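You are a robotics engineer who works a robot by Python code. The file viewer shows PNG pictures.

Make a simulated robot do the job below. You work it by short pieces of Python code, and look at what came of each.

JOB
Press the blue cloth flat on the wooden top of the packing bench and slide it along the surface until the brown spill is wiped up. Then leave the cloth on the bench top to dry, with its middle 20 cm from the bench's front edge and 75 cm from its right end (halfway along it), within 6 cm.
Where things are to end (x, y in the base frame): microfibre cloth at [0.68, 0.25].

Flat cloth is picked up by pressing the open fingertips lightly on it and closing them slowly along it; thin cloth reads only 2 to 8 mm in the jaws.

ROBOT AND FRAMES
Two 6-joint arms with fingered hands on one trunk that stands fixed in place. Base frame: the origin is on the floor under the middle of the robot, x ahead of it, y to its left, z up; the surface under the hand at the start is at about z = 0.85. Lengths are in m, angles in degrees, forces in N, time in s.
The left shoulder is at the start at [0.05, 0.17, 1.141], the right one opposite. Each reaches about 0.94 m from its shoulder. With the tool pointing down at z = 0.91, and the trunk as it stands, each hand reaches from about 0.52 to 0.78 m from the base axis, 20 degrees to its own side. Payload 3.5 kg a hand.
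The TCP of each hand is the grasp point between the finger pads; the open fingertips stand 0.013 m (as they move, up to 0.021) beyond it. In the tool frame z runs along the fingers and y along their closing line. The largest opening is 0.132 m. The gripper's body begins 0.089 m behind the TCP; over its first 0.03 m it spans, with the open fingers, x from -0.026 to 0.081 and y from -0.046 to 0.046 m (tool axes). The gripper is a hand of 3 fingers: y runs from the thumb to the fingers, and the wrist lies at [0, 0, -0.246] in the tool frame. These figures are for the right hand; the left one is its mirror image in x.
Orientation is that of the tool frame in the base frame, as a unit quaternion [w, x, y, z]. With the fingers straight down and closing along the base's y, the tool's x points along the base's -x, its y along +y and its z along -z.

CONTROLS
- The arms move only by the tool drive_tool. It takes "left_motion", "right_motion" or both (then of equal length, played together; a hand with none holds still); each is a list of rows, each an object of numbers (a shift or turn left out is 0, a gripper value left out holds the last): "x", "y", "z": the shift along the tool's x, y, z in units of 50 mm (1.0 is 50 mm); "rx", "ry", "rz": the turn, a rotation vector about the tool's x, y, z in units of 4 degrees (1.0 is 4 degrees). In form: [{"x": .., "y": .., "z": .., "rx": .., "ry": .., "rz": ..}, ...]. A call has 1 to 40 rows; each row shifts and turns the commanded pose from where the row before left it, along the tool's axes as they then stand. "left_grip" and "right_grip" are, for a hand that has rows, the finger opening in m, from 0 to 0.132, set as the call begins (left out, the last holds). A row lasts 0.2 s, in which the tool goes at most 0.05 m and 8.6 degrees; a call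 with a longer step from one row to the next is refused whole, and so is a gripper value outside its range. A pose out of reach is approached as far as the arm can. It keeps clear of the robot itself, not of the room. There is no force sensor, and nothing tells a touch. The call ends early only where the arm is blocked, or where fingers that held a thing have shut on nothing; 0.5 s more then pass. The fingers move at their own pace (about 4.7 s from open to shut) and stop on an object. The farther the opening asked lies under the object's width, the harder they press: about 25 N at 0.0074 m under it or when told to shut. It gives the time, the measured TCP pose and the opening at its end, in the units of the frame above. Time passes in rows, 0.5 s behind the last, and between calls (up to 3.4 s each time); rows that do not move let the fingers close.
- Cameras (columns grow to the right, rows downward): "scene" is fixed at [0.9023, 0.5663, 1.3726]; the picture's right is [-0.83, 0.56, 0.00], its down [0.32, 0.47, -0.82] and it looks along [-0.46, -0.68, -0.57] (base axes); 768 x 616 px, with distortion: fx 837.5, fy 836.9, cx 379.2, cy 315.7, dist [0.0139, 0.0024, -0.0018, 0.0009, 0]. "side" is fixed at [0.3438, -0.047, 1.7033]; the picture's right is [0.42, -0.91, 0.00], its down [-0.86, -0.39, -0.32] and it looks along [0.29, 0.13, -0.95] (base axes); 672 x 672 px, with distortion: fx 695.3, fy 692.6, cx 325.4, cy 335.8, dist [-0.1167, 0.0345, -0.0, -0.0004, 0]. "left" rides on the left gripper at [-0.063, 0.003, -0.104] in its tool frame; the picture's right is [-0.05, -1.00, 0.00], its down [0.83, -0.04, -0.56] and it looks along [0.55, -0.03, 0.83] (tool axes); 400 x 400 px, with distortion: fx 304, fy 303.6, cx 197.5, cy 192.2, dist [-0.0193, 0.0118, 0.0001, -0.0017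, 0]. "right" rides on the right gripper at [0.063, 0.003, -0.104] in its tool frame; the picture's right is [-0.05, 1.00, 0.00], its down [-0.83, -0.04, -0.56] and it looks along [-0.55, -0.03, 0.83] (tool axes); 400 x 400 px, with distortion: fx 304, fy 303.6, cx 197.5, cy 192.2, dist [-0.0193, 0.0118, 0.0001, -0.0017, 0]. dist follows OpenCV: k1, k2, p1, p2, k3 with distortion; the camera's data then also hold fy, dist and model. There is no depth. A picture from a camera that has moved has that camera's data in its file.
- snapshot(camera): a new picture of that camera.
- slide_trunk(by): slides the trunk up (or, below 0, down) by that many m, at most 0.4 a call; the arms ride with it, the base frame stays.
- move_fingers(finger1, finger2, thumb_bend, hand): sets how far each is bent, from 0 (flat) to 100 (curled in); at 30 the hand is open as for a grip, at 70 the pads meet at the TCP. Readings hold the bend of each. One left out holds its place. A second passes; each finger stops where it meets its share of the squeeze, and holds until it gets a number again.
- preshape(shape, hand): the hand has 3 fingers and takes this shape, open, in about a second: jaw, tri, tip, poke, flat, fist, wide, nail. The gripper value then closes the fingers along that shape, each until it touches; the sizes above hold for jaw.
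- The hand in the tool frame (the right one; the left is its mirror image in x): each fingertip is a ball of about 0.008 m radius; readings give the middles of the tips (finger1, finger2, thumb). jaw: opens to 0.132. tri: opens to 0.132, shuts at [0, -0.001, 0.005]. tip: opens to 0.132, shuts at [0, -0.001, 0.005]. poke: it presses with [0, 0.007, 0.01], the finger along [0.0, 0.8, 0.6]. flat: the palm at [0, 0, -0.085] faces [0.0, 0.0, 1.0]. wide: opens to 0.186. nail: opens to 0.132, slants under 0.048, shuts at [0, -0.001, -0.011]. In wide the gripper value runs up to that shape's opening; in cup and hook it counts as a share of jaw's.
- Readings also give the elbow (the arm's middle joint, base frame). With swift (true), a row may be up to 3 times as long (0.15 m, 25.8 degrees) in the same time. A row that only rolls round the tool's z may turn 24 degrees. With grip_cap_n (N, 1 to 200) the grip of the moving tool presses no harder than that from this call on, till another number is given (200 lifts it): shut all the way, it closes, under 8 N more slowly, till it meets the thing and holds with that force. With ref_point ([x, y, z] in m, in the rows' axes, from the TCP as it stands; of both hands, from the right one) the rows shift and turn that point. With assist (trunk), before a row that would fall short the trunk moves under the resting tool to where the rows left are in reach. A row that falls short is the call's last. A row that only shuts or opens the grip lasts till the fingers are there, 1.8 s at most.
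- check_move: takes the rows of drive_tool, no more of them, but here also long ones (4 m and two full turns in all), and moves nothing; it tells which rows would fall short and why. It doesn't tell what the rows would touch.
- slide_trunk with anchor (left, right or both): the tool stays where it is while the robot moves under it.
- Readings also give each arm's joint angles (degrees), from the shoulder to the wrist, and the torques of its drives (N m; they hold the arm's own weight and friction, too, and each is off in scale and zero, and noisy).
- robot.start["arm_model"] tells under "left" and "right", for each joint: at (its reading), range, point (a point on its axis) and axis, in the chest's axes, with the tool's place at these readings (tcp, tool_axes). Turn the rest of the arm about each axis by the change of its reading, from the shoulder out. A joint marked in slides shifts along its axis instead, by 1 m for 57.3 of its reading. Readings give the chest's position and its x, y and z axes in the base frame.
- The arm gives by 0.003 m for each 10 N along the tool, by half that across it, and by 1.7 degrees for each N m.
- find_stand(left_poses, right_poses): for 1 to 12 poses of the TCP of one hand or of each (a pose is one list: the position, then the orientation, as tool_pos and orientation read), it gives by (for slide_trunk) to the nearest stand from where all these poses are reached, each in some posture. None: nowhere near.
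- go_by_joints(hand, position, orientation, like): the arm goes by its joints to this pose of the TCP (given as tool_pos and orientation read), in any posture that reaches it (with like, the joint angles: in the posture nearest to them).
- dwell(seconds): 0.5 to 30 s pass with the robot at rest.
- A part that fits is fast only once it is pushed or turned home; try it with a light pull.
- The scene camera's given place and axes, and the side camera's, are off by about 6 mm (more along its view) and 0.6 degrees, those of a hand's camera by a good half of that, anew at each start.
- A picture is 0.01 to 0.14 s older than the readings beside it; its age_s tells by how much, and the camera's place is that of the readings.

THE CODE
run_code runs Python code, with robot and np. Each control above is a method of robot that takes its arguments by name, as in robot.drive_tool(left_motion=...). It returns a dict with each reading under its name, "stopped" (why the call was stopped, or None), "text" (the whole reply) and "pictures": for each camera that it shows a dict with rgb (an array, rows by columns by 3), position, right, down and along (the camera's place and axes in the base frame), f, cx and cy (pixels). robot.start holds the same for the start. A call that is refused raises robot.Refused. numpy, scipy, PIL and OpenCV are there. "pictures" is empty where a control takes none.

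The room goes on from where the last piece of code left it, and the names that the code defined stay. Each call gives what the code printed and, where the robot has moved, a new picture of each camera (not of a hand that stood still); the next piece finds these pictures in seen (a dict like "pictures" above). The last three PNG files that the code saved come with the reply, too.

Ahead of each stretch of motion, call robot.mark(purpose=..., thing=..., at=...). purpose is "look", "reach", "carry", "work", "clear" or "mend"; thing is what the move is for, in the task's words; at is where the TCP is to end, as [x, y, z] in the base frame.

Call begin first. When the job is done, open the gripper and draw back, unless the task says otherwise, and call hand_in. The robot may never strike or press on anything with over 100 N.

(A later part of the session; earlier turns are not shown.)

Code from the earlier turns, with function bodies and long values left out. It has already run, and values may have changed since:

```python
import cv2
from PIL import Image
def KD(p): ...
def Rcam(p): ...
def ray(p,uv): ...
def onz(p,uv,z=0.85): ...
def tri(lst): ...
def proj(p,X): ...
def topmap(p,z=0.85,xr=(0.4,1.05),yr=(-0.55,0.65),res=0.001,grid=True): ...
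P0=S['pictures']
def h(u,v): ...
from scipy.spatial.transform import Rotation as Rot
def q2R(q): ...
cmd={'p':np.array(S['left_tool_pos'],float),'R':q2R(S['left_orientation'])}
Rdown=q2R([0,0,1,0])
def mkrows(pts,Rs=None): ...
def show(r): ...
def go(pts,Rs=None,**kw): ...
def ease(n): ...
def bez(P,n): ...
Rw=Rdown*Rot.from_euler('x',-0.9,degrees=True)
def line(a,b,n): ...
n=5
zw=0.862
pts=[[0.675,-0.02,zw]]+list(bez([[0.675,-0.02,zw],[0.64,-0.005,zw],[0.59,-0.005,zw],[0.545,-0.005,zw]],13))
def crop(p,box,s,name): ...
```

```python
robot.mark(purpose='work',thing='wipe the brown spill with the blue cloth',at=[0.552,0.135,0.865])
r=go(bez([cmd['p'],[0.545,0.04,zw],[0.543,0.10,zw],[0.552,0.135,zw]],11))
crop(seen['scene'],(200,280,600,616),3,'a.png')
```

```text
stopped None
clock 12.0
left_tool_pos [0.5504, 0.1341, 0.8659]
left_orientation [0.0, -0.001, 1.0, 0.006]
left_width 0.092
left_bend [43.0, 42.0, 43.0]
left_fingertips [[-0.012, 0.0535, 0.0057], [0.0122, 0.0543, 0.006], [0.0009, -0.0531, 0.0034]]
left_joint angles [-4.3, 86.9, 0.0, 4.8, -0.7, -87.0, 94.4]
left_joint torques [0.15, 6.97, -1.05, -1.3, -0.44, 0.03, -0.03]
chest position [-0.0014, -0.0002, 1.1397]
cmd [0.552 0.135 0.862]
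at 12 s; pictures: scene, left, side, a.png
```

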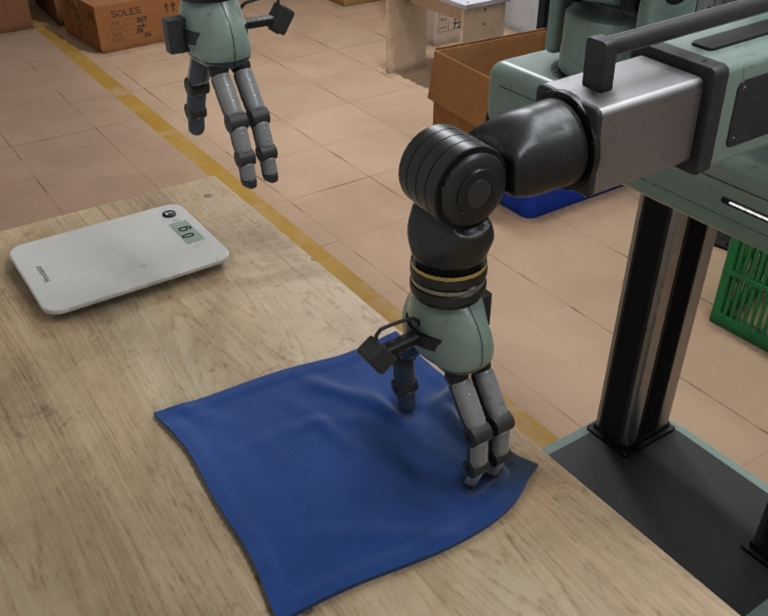

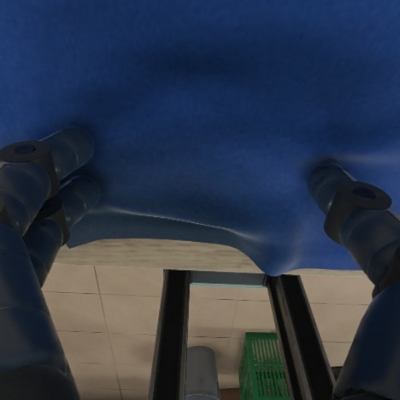

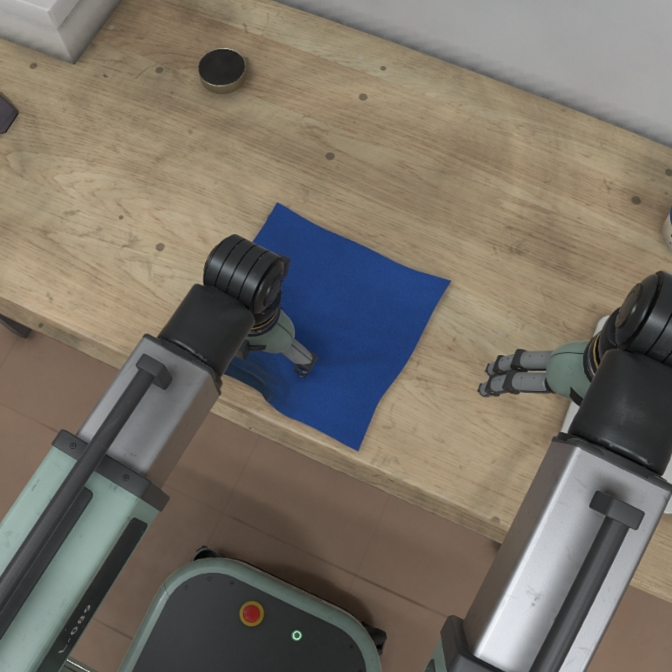

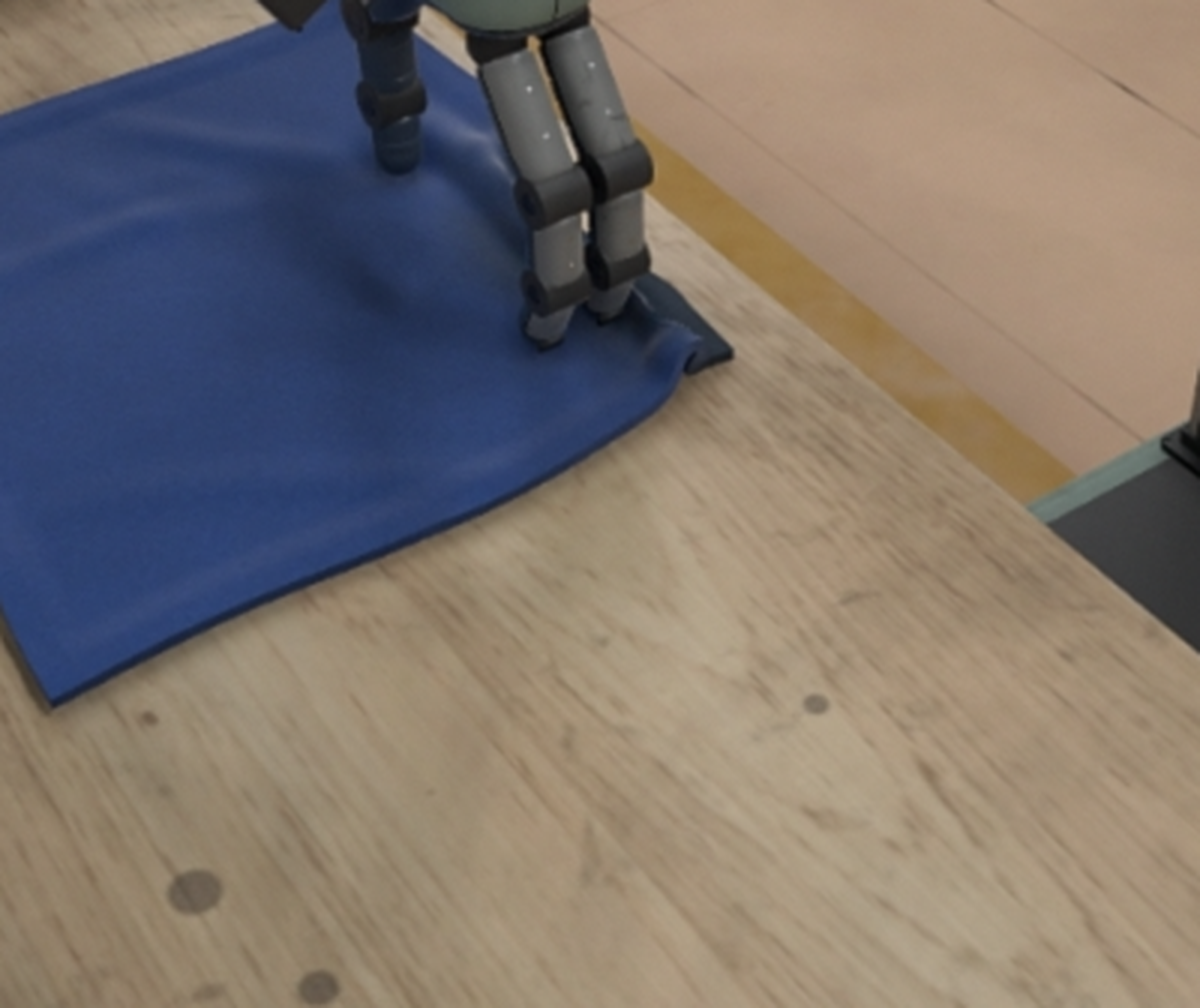

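```python
robot.mark(purpose='work',thing='wipe the brown spill with the blue cloth',at=[0.578,-0.005,0.865])
r=go(bez([cmd['p'],[0.568,0.10,zw],[0.566,0.04,zw],[0.578,-0.005,zw]],10))
```

```text
stopped None
clock 14.5
left_tool_pos [0.5769, -0.0037, 0.8654]
left_orientation [0.0, -0.001, 1.0, 0.006]
left_width 0.0855
left_bend [44.0, 43.0, 46.0]
left_fingertips [[-0.0118, 0.051, 0.0046], [0.0121, 0.0526, 0.0049], [0.0006, -0.0479, 0.004]]
left_joint angles [-18.5, 87.2, 0.0, 7.8, -0.7, -87.5, 108.6]
left_joint torques [-1.28, 7.99, -1.09, 0.53, 0.43, 0.18, -0.01]
chest position [-0.0014, -0.0, 1.1396]
cmd [ 0.578 -0.005  0.862]
at 14 s; pictures: scene, left, side
```

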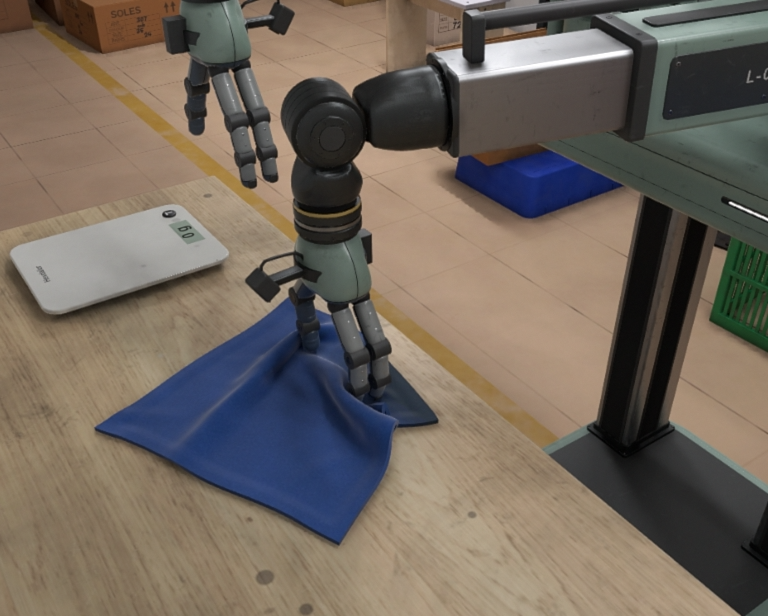

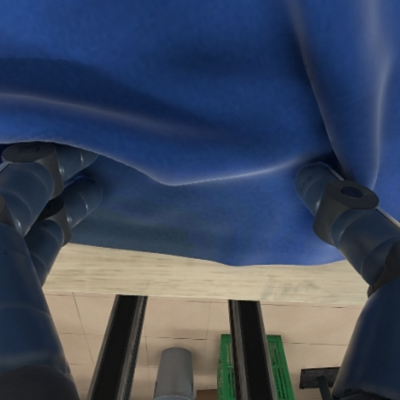

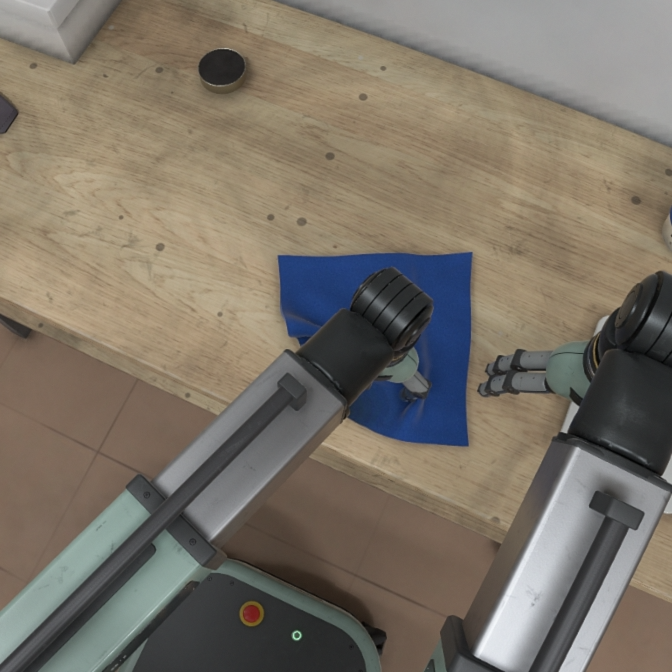

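```python
robot.mark(purpose='work',thing='wipe the brown spill with the blue cloth',at=[0.586,0.15,0.865])
r=go(bez([cmd['p'],[0.585,0.03,zw],[0.586,0.09,zw],[0.586,0.15,zw]],12))
Image.fromarray(topmap(r['pictures']['side'] if 'side' in r['pictures'] else robot.snapshot(camera='side')['pictures']['side'],z=0.853)).save('c.png')
```

```text
stopped None
clock 17.2
left_tool_pos [0.5868, 0.1486, 0.8662]
left_orientation [0.001, 0.0, 1.0, 0.006]
left_width 0.0827
left_bend [45.0, 45.0, 45.0]
left_fingertips [[-0.0123, 0.0487, 0.0055], [0.0117, 0.0496, 0.0046], [0.0003, -0.0505, 0.004]]
left_joint angles [-2.6, 87.0, 0.0, 6.8, -0.7, -87.0, 92.7]
left_joint torques [1.08, 6.8, -0.98, -0.42, -0.66, 0.01, -0.16]
chest position [-0.0015, -0.0003, 1.1397]
cmd [0.586 0.15  0.862]
at 17 s; pictures: scene, left, side, c.png
```

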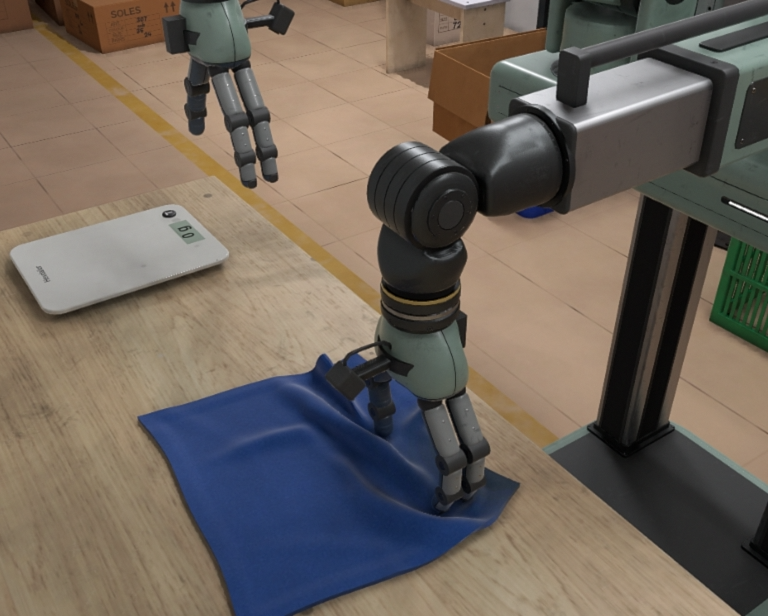

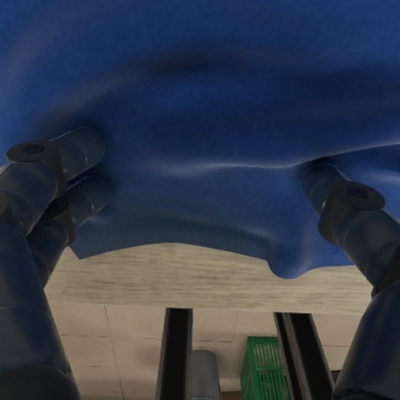

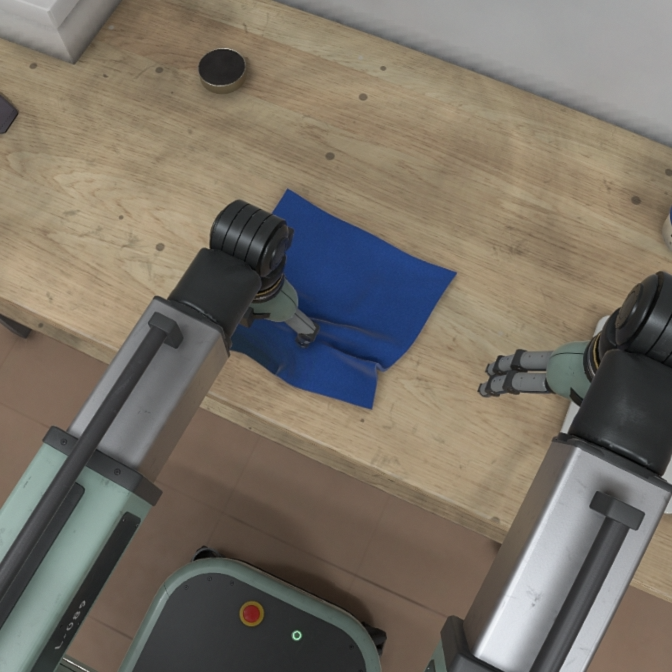

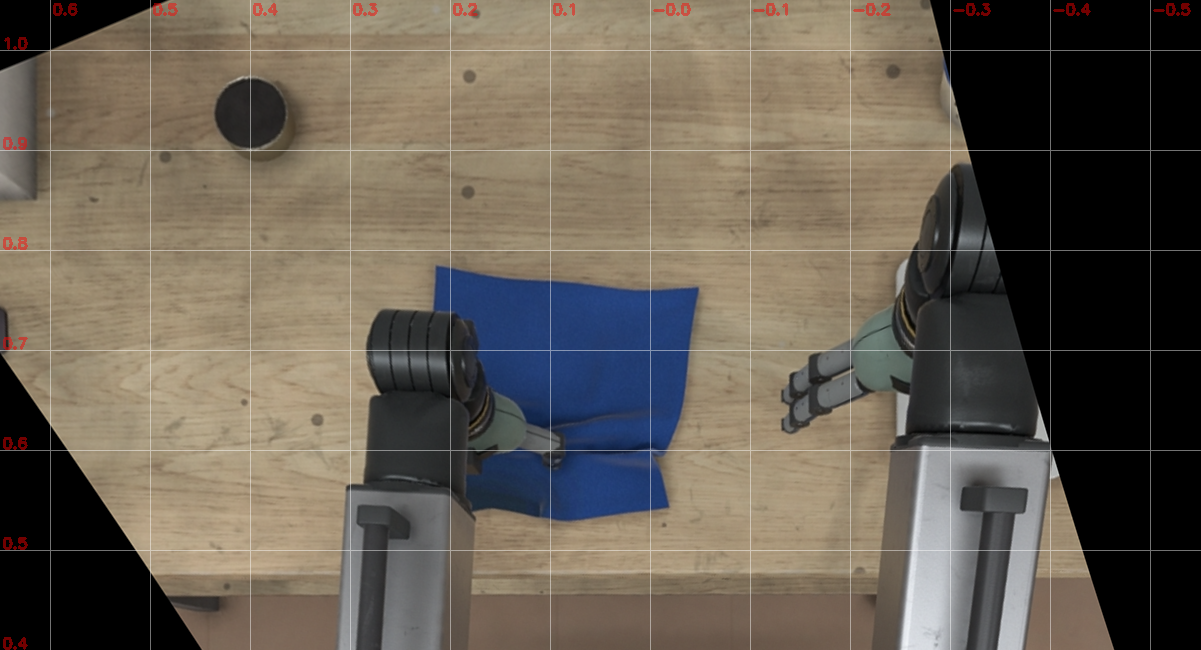

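```python
T=[0.603,0.303,zw]
robot.mark(purpose='carry',thing='blue cloth',at=[0.603,0.303,0.865])
n=13
Rs=[Rot.from_euler('z',-10*e,degrees=True)*Rw for e in ease(n)]
r=go(bez([cmd['p'],[0.590,0.20,zw],[0.603,0.25,zw],T],n),Rs)
sn={k:robot.snapshot(camera=k)['pictures'][k] for k in ['side','scene']}
Image.fromarray(topmap(sn['side'],z=0.853)).save('c.png')
Image.fromarray(topmap(sn['scene'],z=0.853)).save('d.png')
```

```text
stopped None
clock 20.1
left_tool_pos [0.6031, 0.3025, 0.8663]
left_orientation [0.002, 0.083, 0.997, 0.005]
left_width 0.0804
left_bend [46.0, 45.0, 45.0]
left_fingertips [[-0.0118, 0.0477, 0.004], [0.0121, 0.0486, 0.0049], [-0.0001, -0.0495, 0.0039]]
left_joint angles [13.3, 87.2, 0.0, 8.4, -0.5, -86.8, 67.2]
left_joint torques [0.85, 8.15, -0.91, 0.32, -0.44, 0.09, -0.15]
chest position [-0.0014, -0.0001, 1.1397]
cmd [0.603 0.303 0.862]
at 20 s; pictures: scene, left, side, c.png, d.png
```

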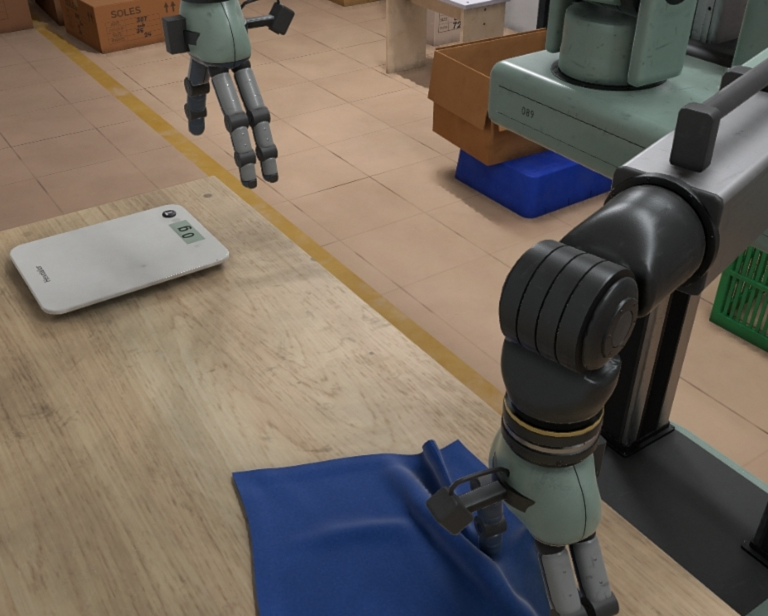

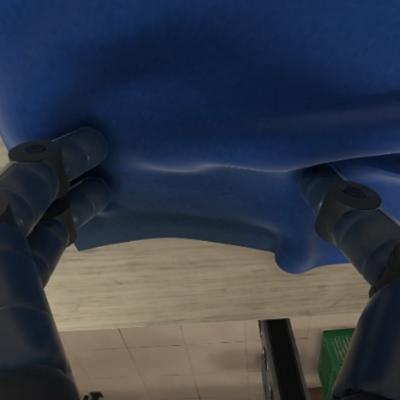

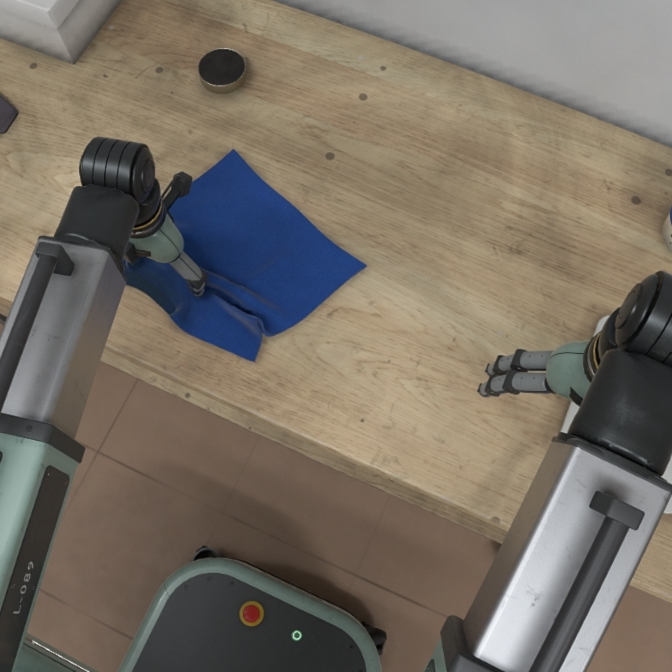

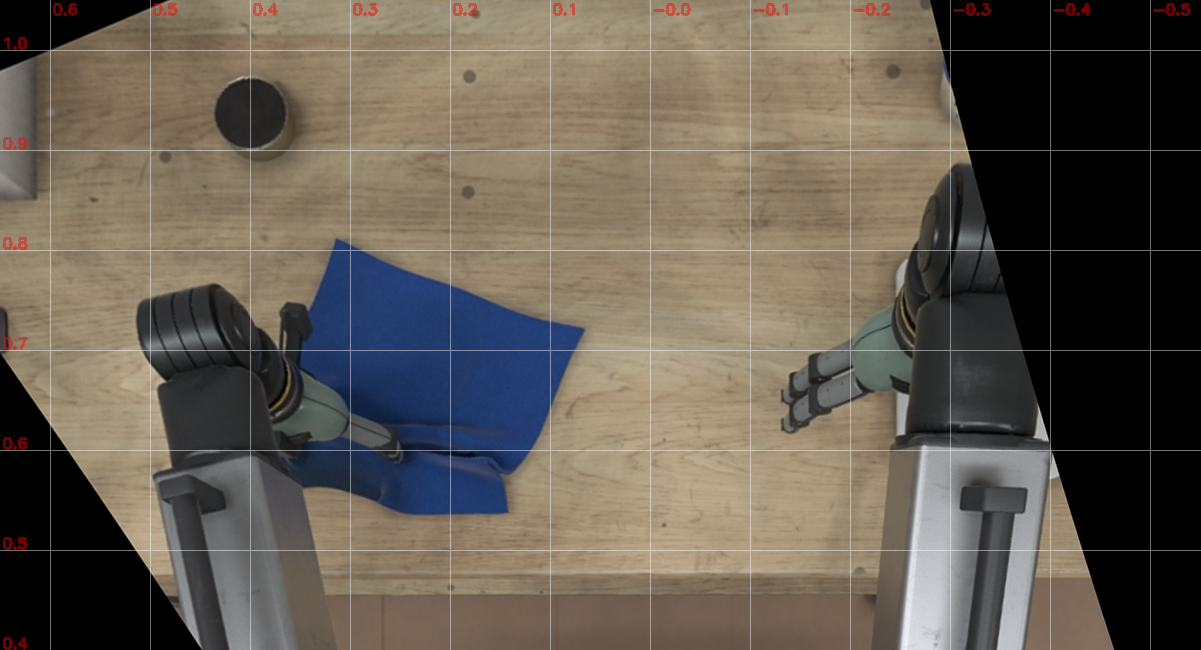

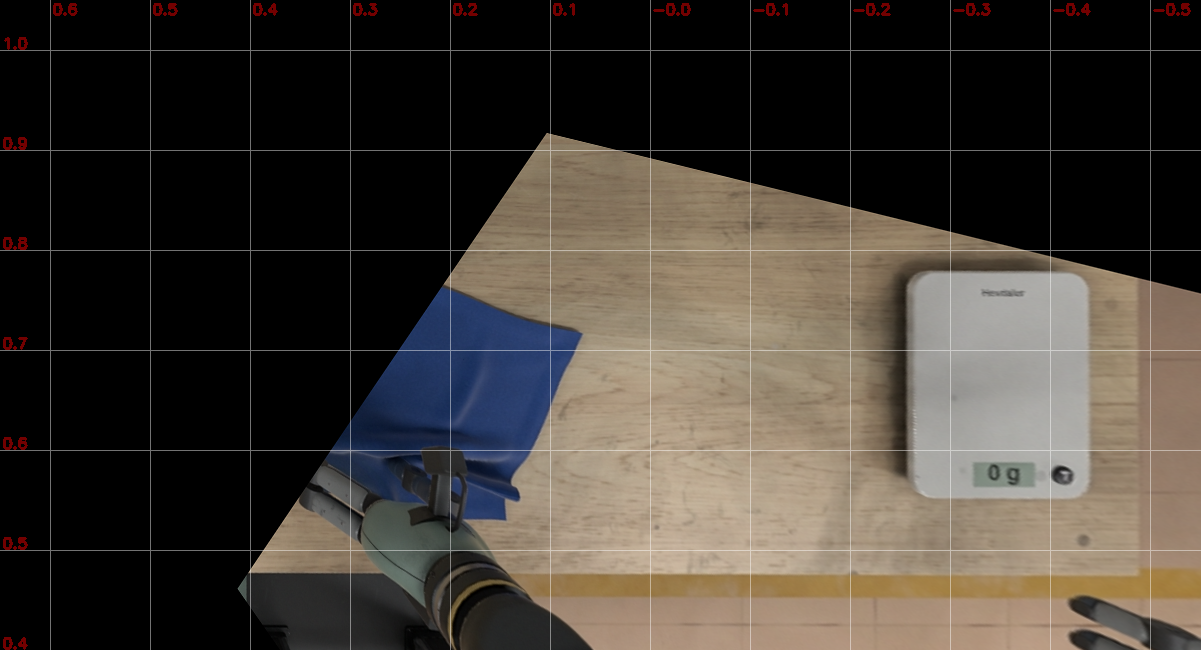

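```python
def avg(k,n=5):
    ps=[robot.snapshot(camera=k)['pictures'][k] for _ in range(n)]
    p=dict(ps[0]);p['rgb']=np.mean([q['rgb'] for q in ps],0).astype(np.uint8);return p
av={k:avg(k) for k in ['side','scene']}
kw=dict(xr=(0.46,0.68),yr=(-0.12,0.18),res=0.0005,grid=False)
rowsI=[]
for k in ['side','scene']:
    a=topmap(P0[k],**kw);b=topmap(av[k],**kw)
    rowsI.append(np.hstack([a,b]))
Image.fromarray(np.vstack(rowsI)).save('a.png')
rowsI=[]
for k in ['side','scene']:
    o=[]
    for p in (P0[k],av[k]):
        a=cv2.GaussianBlur(topmap(p,**kw).astype(np.float32),(0,0),3)
        c=a[...,0]/(a[...,2]+1);m=np.median(c[200:380,450:])
        o.append(np.clip(128+(c/m-1)*700,0,255).astype(np.uint8))
    rowsI.append(np.hstack(o))
Image.fromarray(np.vstack(rowsI)).save('b.png')
```

```text
at 20 s; pictures: a.png, b.png
```

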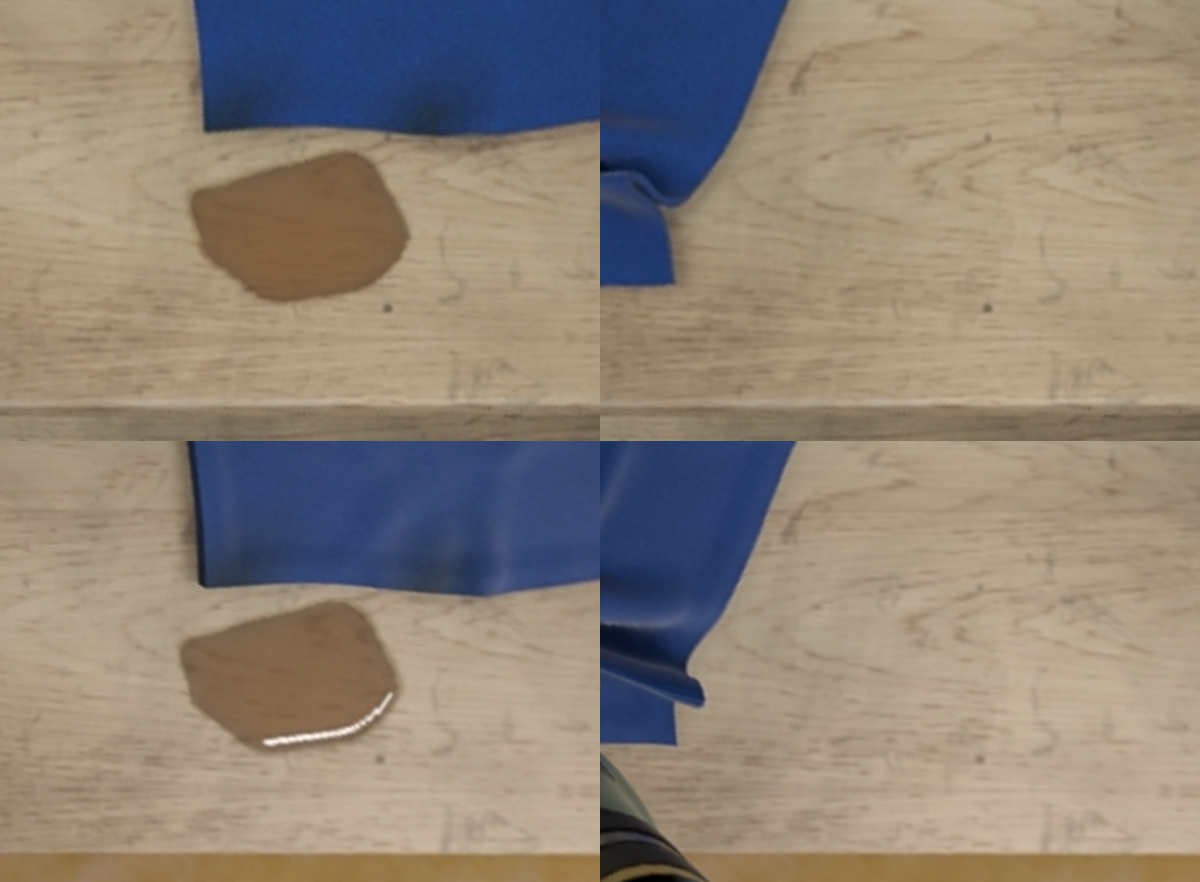

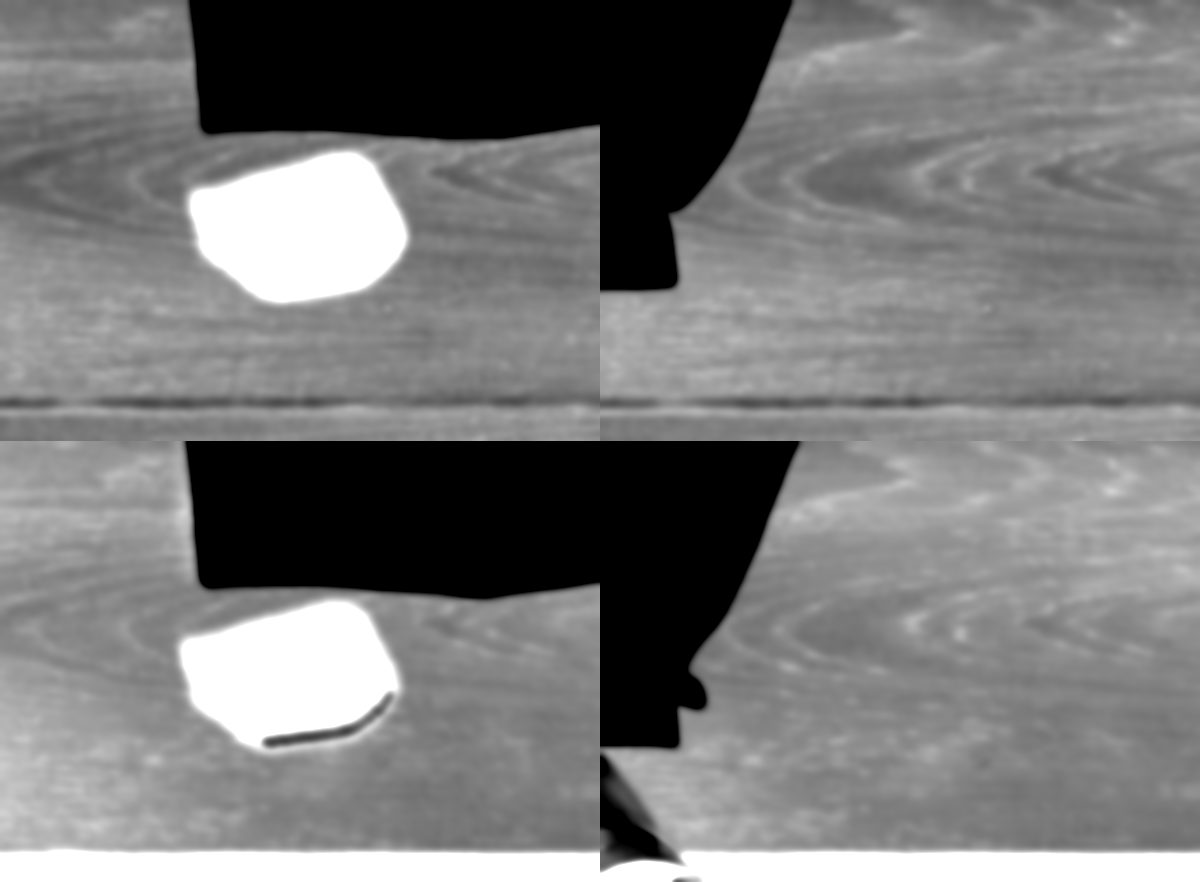

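```python
G=[0.686,0.218,0.8625];E=[0.734,0.247,0.8625]
n=12
pts1=bez([cmd['p'],[0.600,0.303,0.935],[0.686,0.218,0.935],G],n)
Rs1=[Rot.from_euler('z',-10-4.5*e,degrees=True)*Rw for e in ease(n)]
m=8
pts2=line(G,E,m);Rs2=[Rot.from_euler('z',-14.5*(1-e),degrees=True)*Rw for e in ease(m)]
rows,_,_=mkrows(list(pts1)+list(pts2)+[[0.73,0.247,0.92]],Rs1+Rs2+[Rw])
c=robot.check_move(left_motion=rows);print(c['text']);print(pts1)
if 'every row is in reach' in c['text']:
    robot.mark(purpose='reach',thing='blue cloth',at=[0.686,0.218,0.865])
    r=go(pts1,Rs1,left_grip=0.115)
```

```text
every row is in reach
left fingertips at the last pose, as now bent (base frame): [[0.742, 0.296, 0.917], [0.718, 0.297, 0.917], [0.73, 0.198, 0.916]]
[[0.6029 0.3029 0.8656]
 [0.6035 0.302  0.8753]
 [0.6068 0.2981 0.8893]
 [0.615  0.2894 0.9035]
 [0.628  0.2761 0.9134]
 [0.6435 0.2603 0.9168]
 [0.6591 0.2447 0.9134]
 [0.6724 0.2315 0.9036]
 [0.681  0.2229 0.8896]
 [0.6849 0.219  0.8758]
 [0.6859 0.2181 0.8661]
 [0.686  0.218  0.8625]]
stopped None
clock 22.9
left_tool_pos [0.6858, 0.2186, 0.8666]
left_orientation [0.0, 0.126, 0.992, 0.006]
left_width 0.1158
left_bend [35.0, 35.0, 35.0]
left_fingertips [[-0.0122, 0.0662, 0.0063], [0.0117, 0.0646, 0.0048], [-0.0001, -0.0675, 0.0032]]
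left_joint angles [4.2, 87.5, 0.0, 12.4, -0.7, -87.3, 71.5]
left_joint torques [-0.31, 8.56, -0.95, -0.35, 0.03, 0.12, -0.12]
chest position [-0.0014, 0.0001, 1.1398]
cmd [0.686  0.218  0.8625]
at 23 s; pictures: scene, left, side
```

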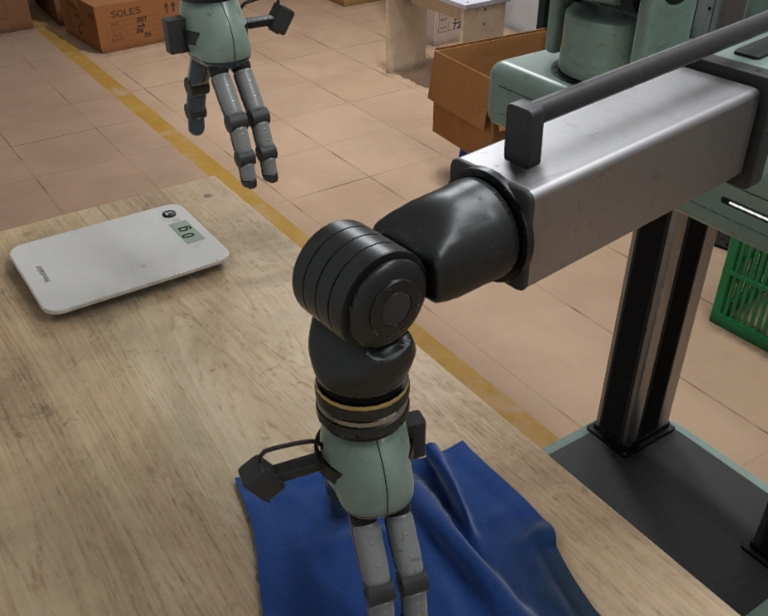

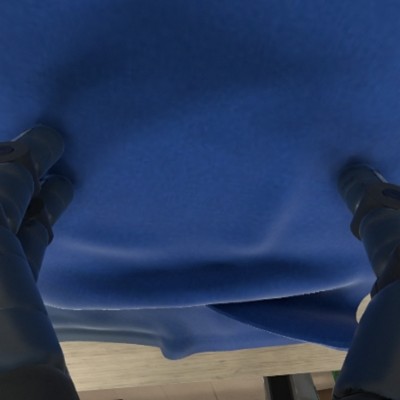

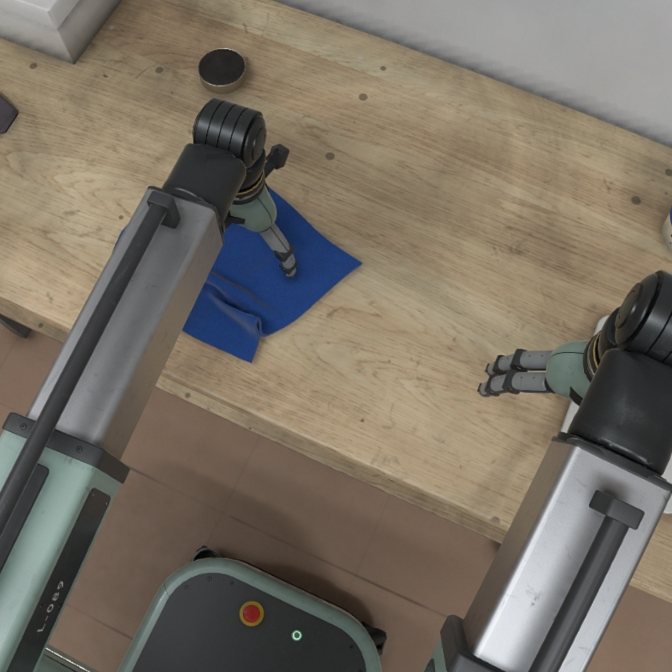

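```python
E=[0.735,0.243,0.8625]
robot.mark(purpose='carry',thing='blue cloth',at=[0.735,0.243,0.866])
r=go(line(cmd['p'],E,m),Rs2)
Image.fromarray(topmap(robot.snapshot(camera='side')['pictures']['side'],z=0.853)).save('c.png')
```

```text
stopped None
clock 24.8
left_tool_pos [0.7348, 0.2434, 0.8661]
left_orientation [0.0, 0.001, 1.0, 0.006]
left_width 0.1157
left_bend [35.0, 35.0, 35.0]
left_fingertips [[-0.0122, 0.0662, 0.0063], [0.0117, 0.0646, 0.0048], [-0.0002, -0.066, 0.0039]]
left_joint angles [5.9, 87.7, 0.0, 15.4, -0.6, -87.6, 83.9]
left_joint torques [0.01, 10.77, -1.03, 0.96, -0.24, 0.3, 0.02]
chest position [-0.0013, 0.0001, 1.1396]
cmd [0.735  0.243  0.8625]
at 25 s; pictures: scene, left, side, c.png
```

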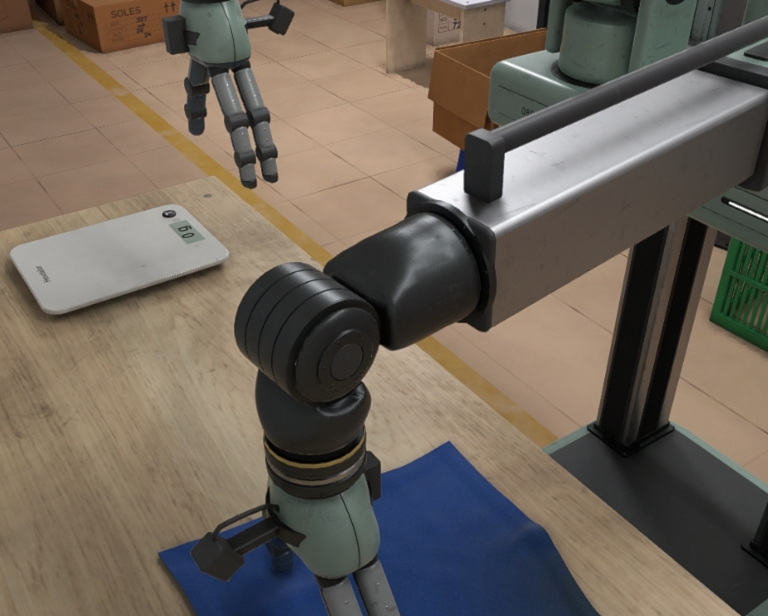

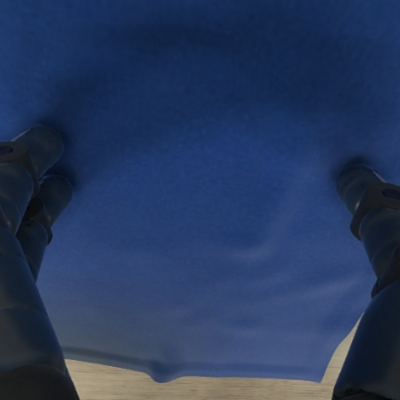

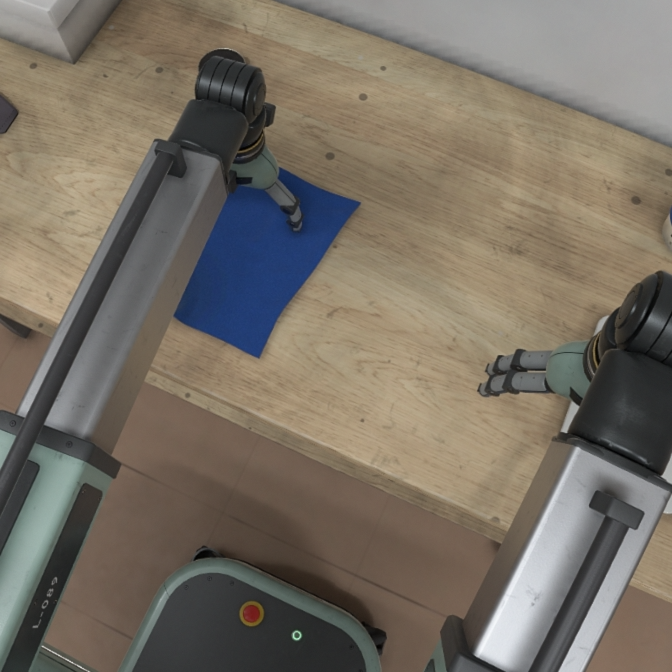

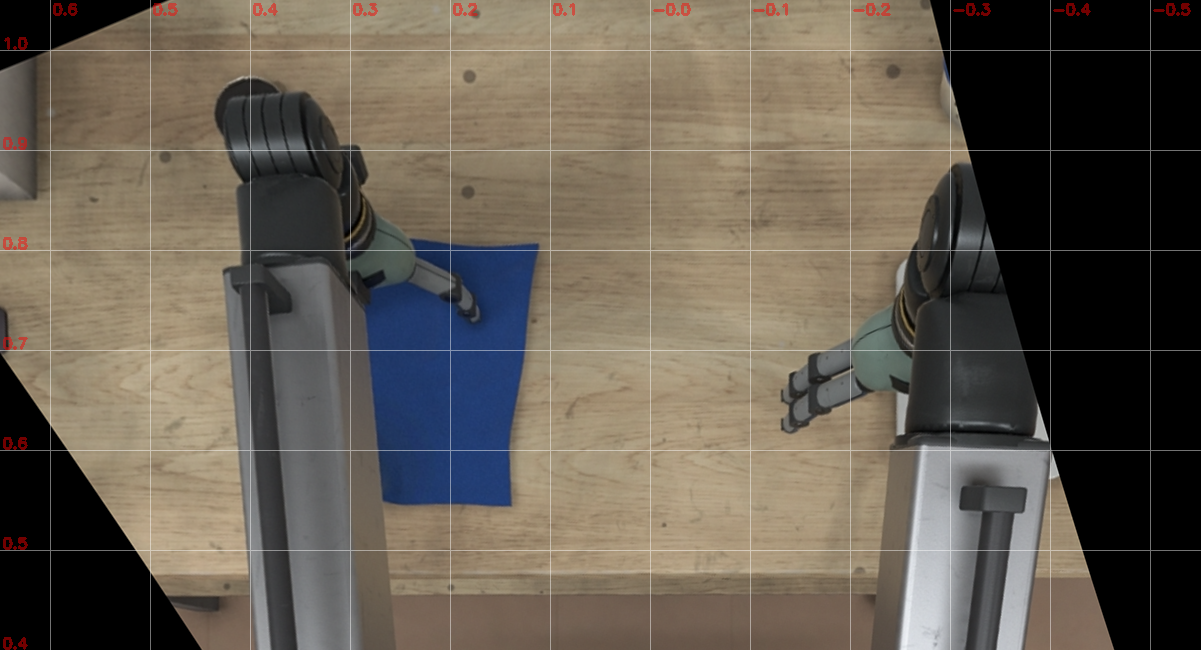

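```python
H=[0.61,0.33,1.03]
robot.mark(purpose='clear',thing='blue cloth',at=H)
r=go(bez([cmd['p'],[0.735,0.243,0.96],[0.68,0.28,1.01],H],9),left_grip=0.132)
p=robot.snapshot(camera='side')['pictures']['side']
Image.fromarray(topmap(p,z=0.853)).save('c.png')
t=topmap(p,z=0.853,grid=False).astype(int)
mk=((t[...,2]-t[...,0])>30).astype(np.uint8)
nn,lab,st,ce=cv2.connectedComponentsWithStats(mk)
keep=[i for i in range(1,nn) if st[i,4]>1500]
ptsm=np.argwhere(np.isin(lab,keep))[:,::-1].astype(np.int32)
hull=cv2.convexHull(ptsm);M=cv2.moments(hull)
print('middle',1.05-M['m01']/M['m00']/1000,0.65-M['m10']/M['m00']/1000,'area',M['m00']/1e6)
```

```text
stopped None
clock 27.2
left_tool_pos [0.6086, 0.3317, 1.0325]
left_orientation [0.002, 0.002, 1.0, 0.008]
left_width 0.1312
left_bend [30.0, 30.0, 30.0]
left_fingertips [[-0.0119, 0.0744, 0.0057], [0.0121, 0.074, 0.0053], [-0.0007, -0.0748, 0.0039]]
left_joint angles [15.7, 103.4, 0.0, 10.1, -0.8, -103.0, 74.0]
left_joint torques [-0.12, 10.67, -0.91, 5.99, -0.1, -0.11, -0.1]
chest position [-0.001, 0.0003, 1.1397]
cmd [0.61 0.33 1.03]
middle 0.6858567043583901 0.25489331301382834 area 0.0695555
at 27 s; pictures: scene, left, side, c.png
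```

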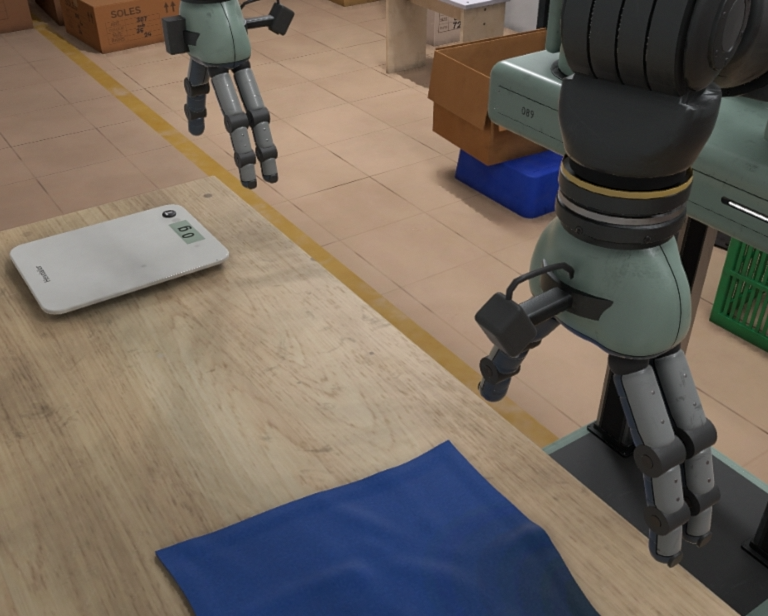

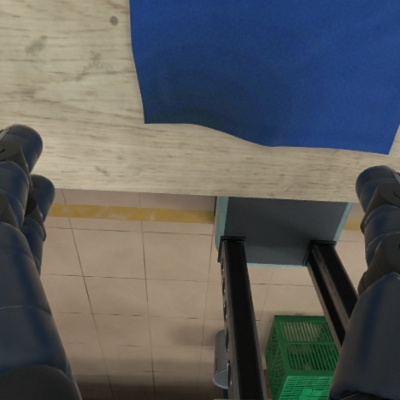

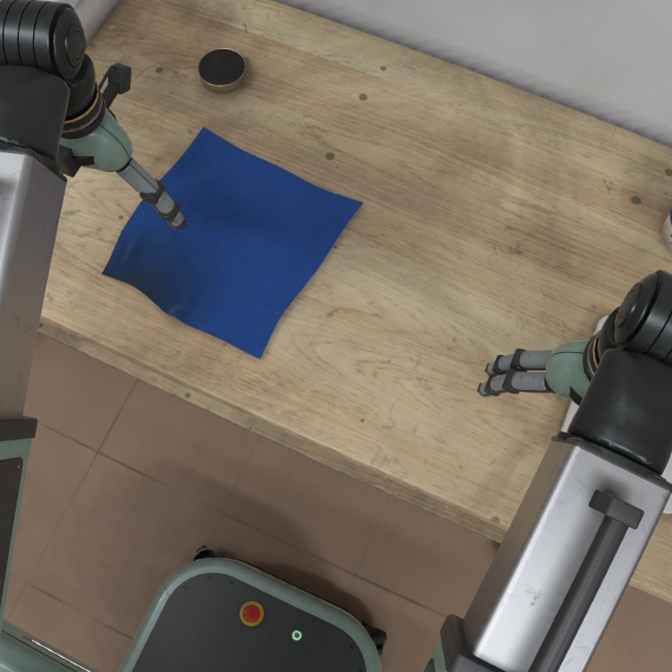

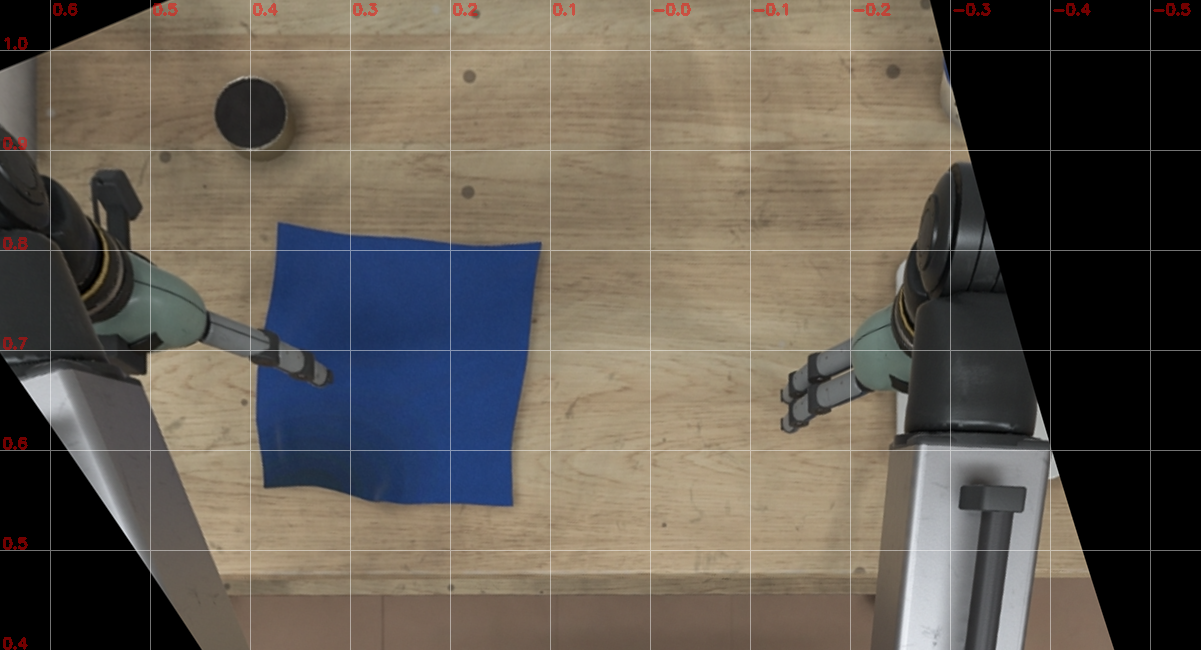

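Request:
hand_in()

```text
Handed in.
```

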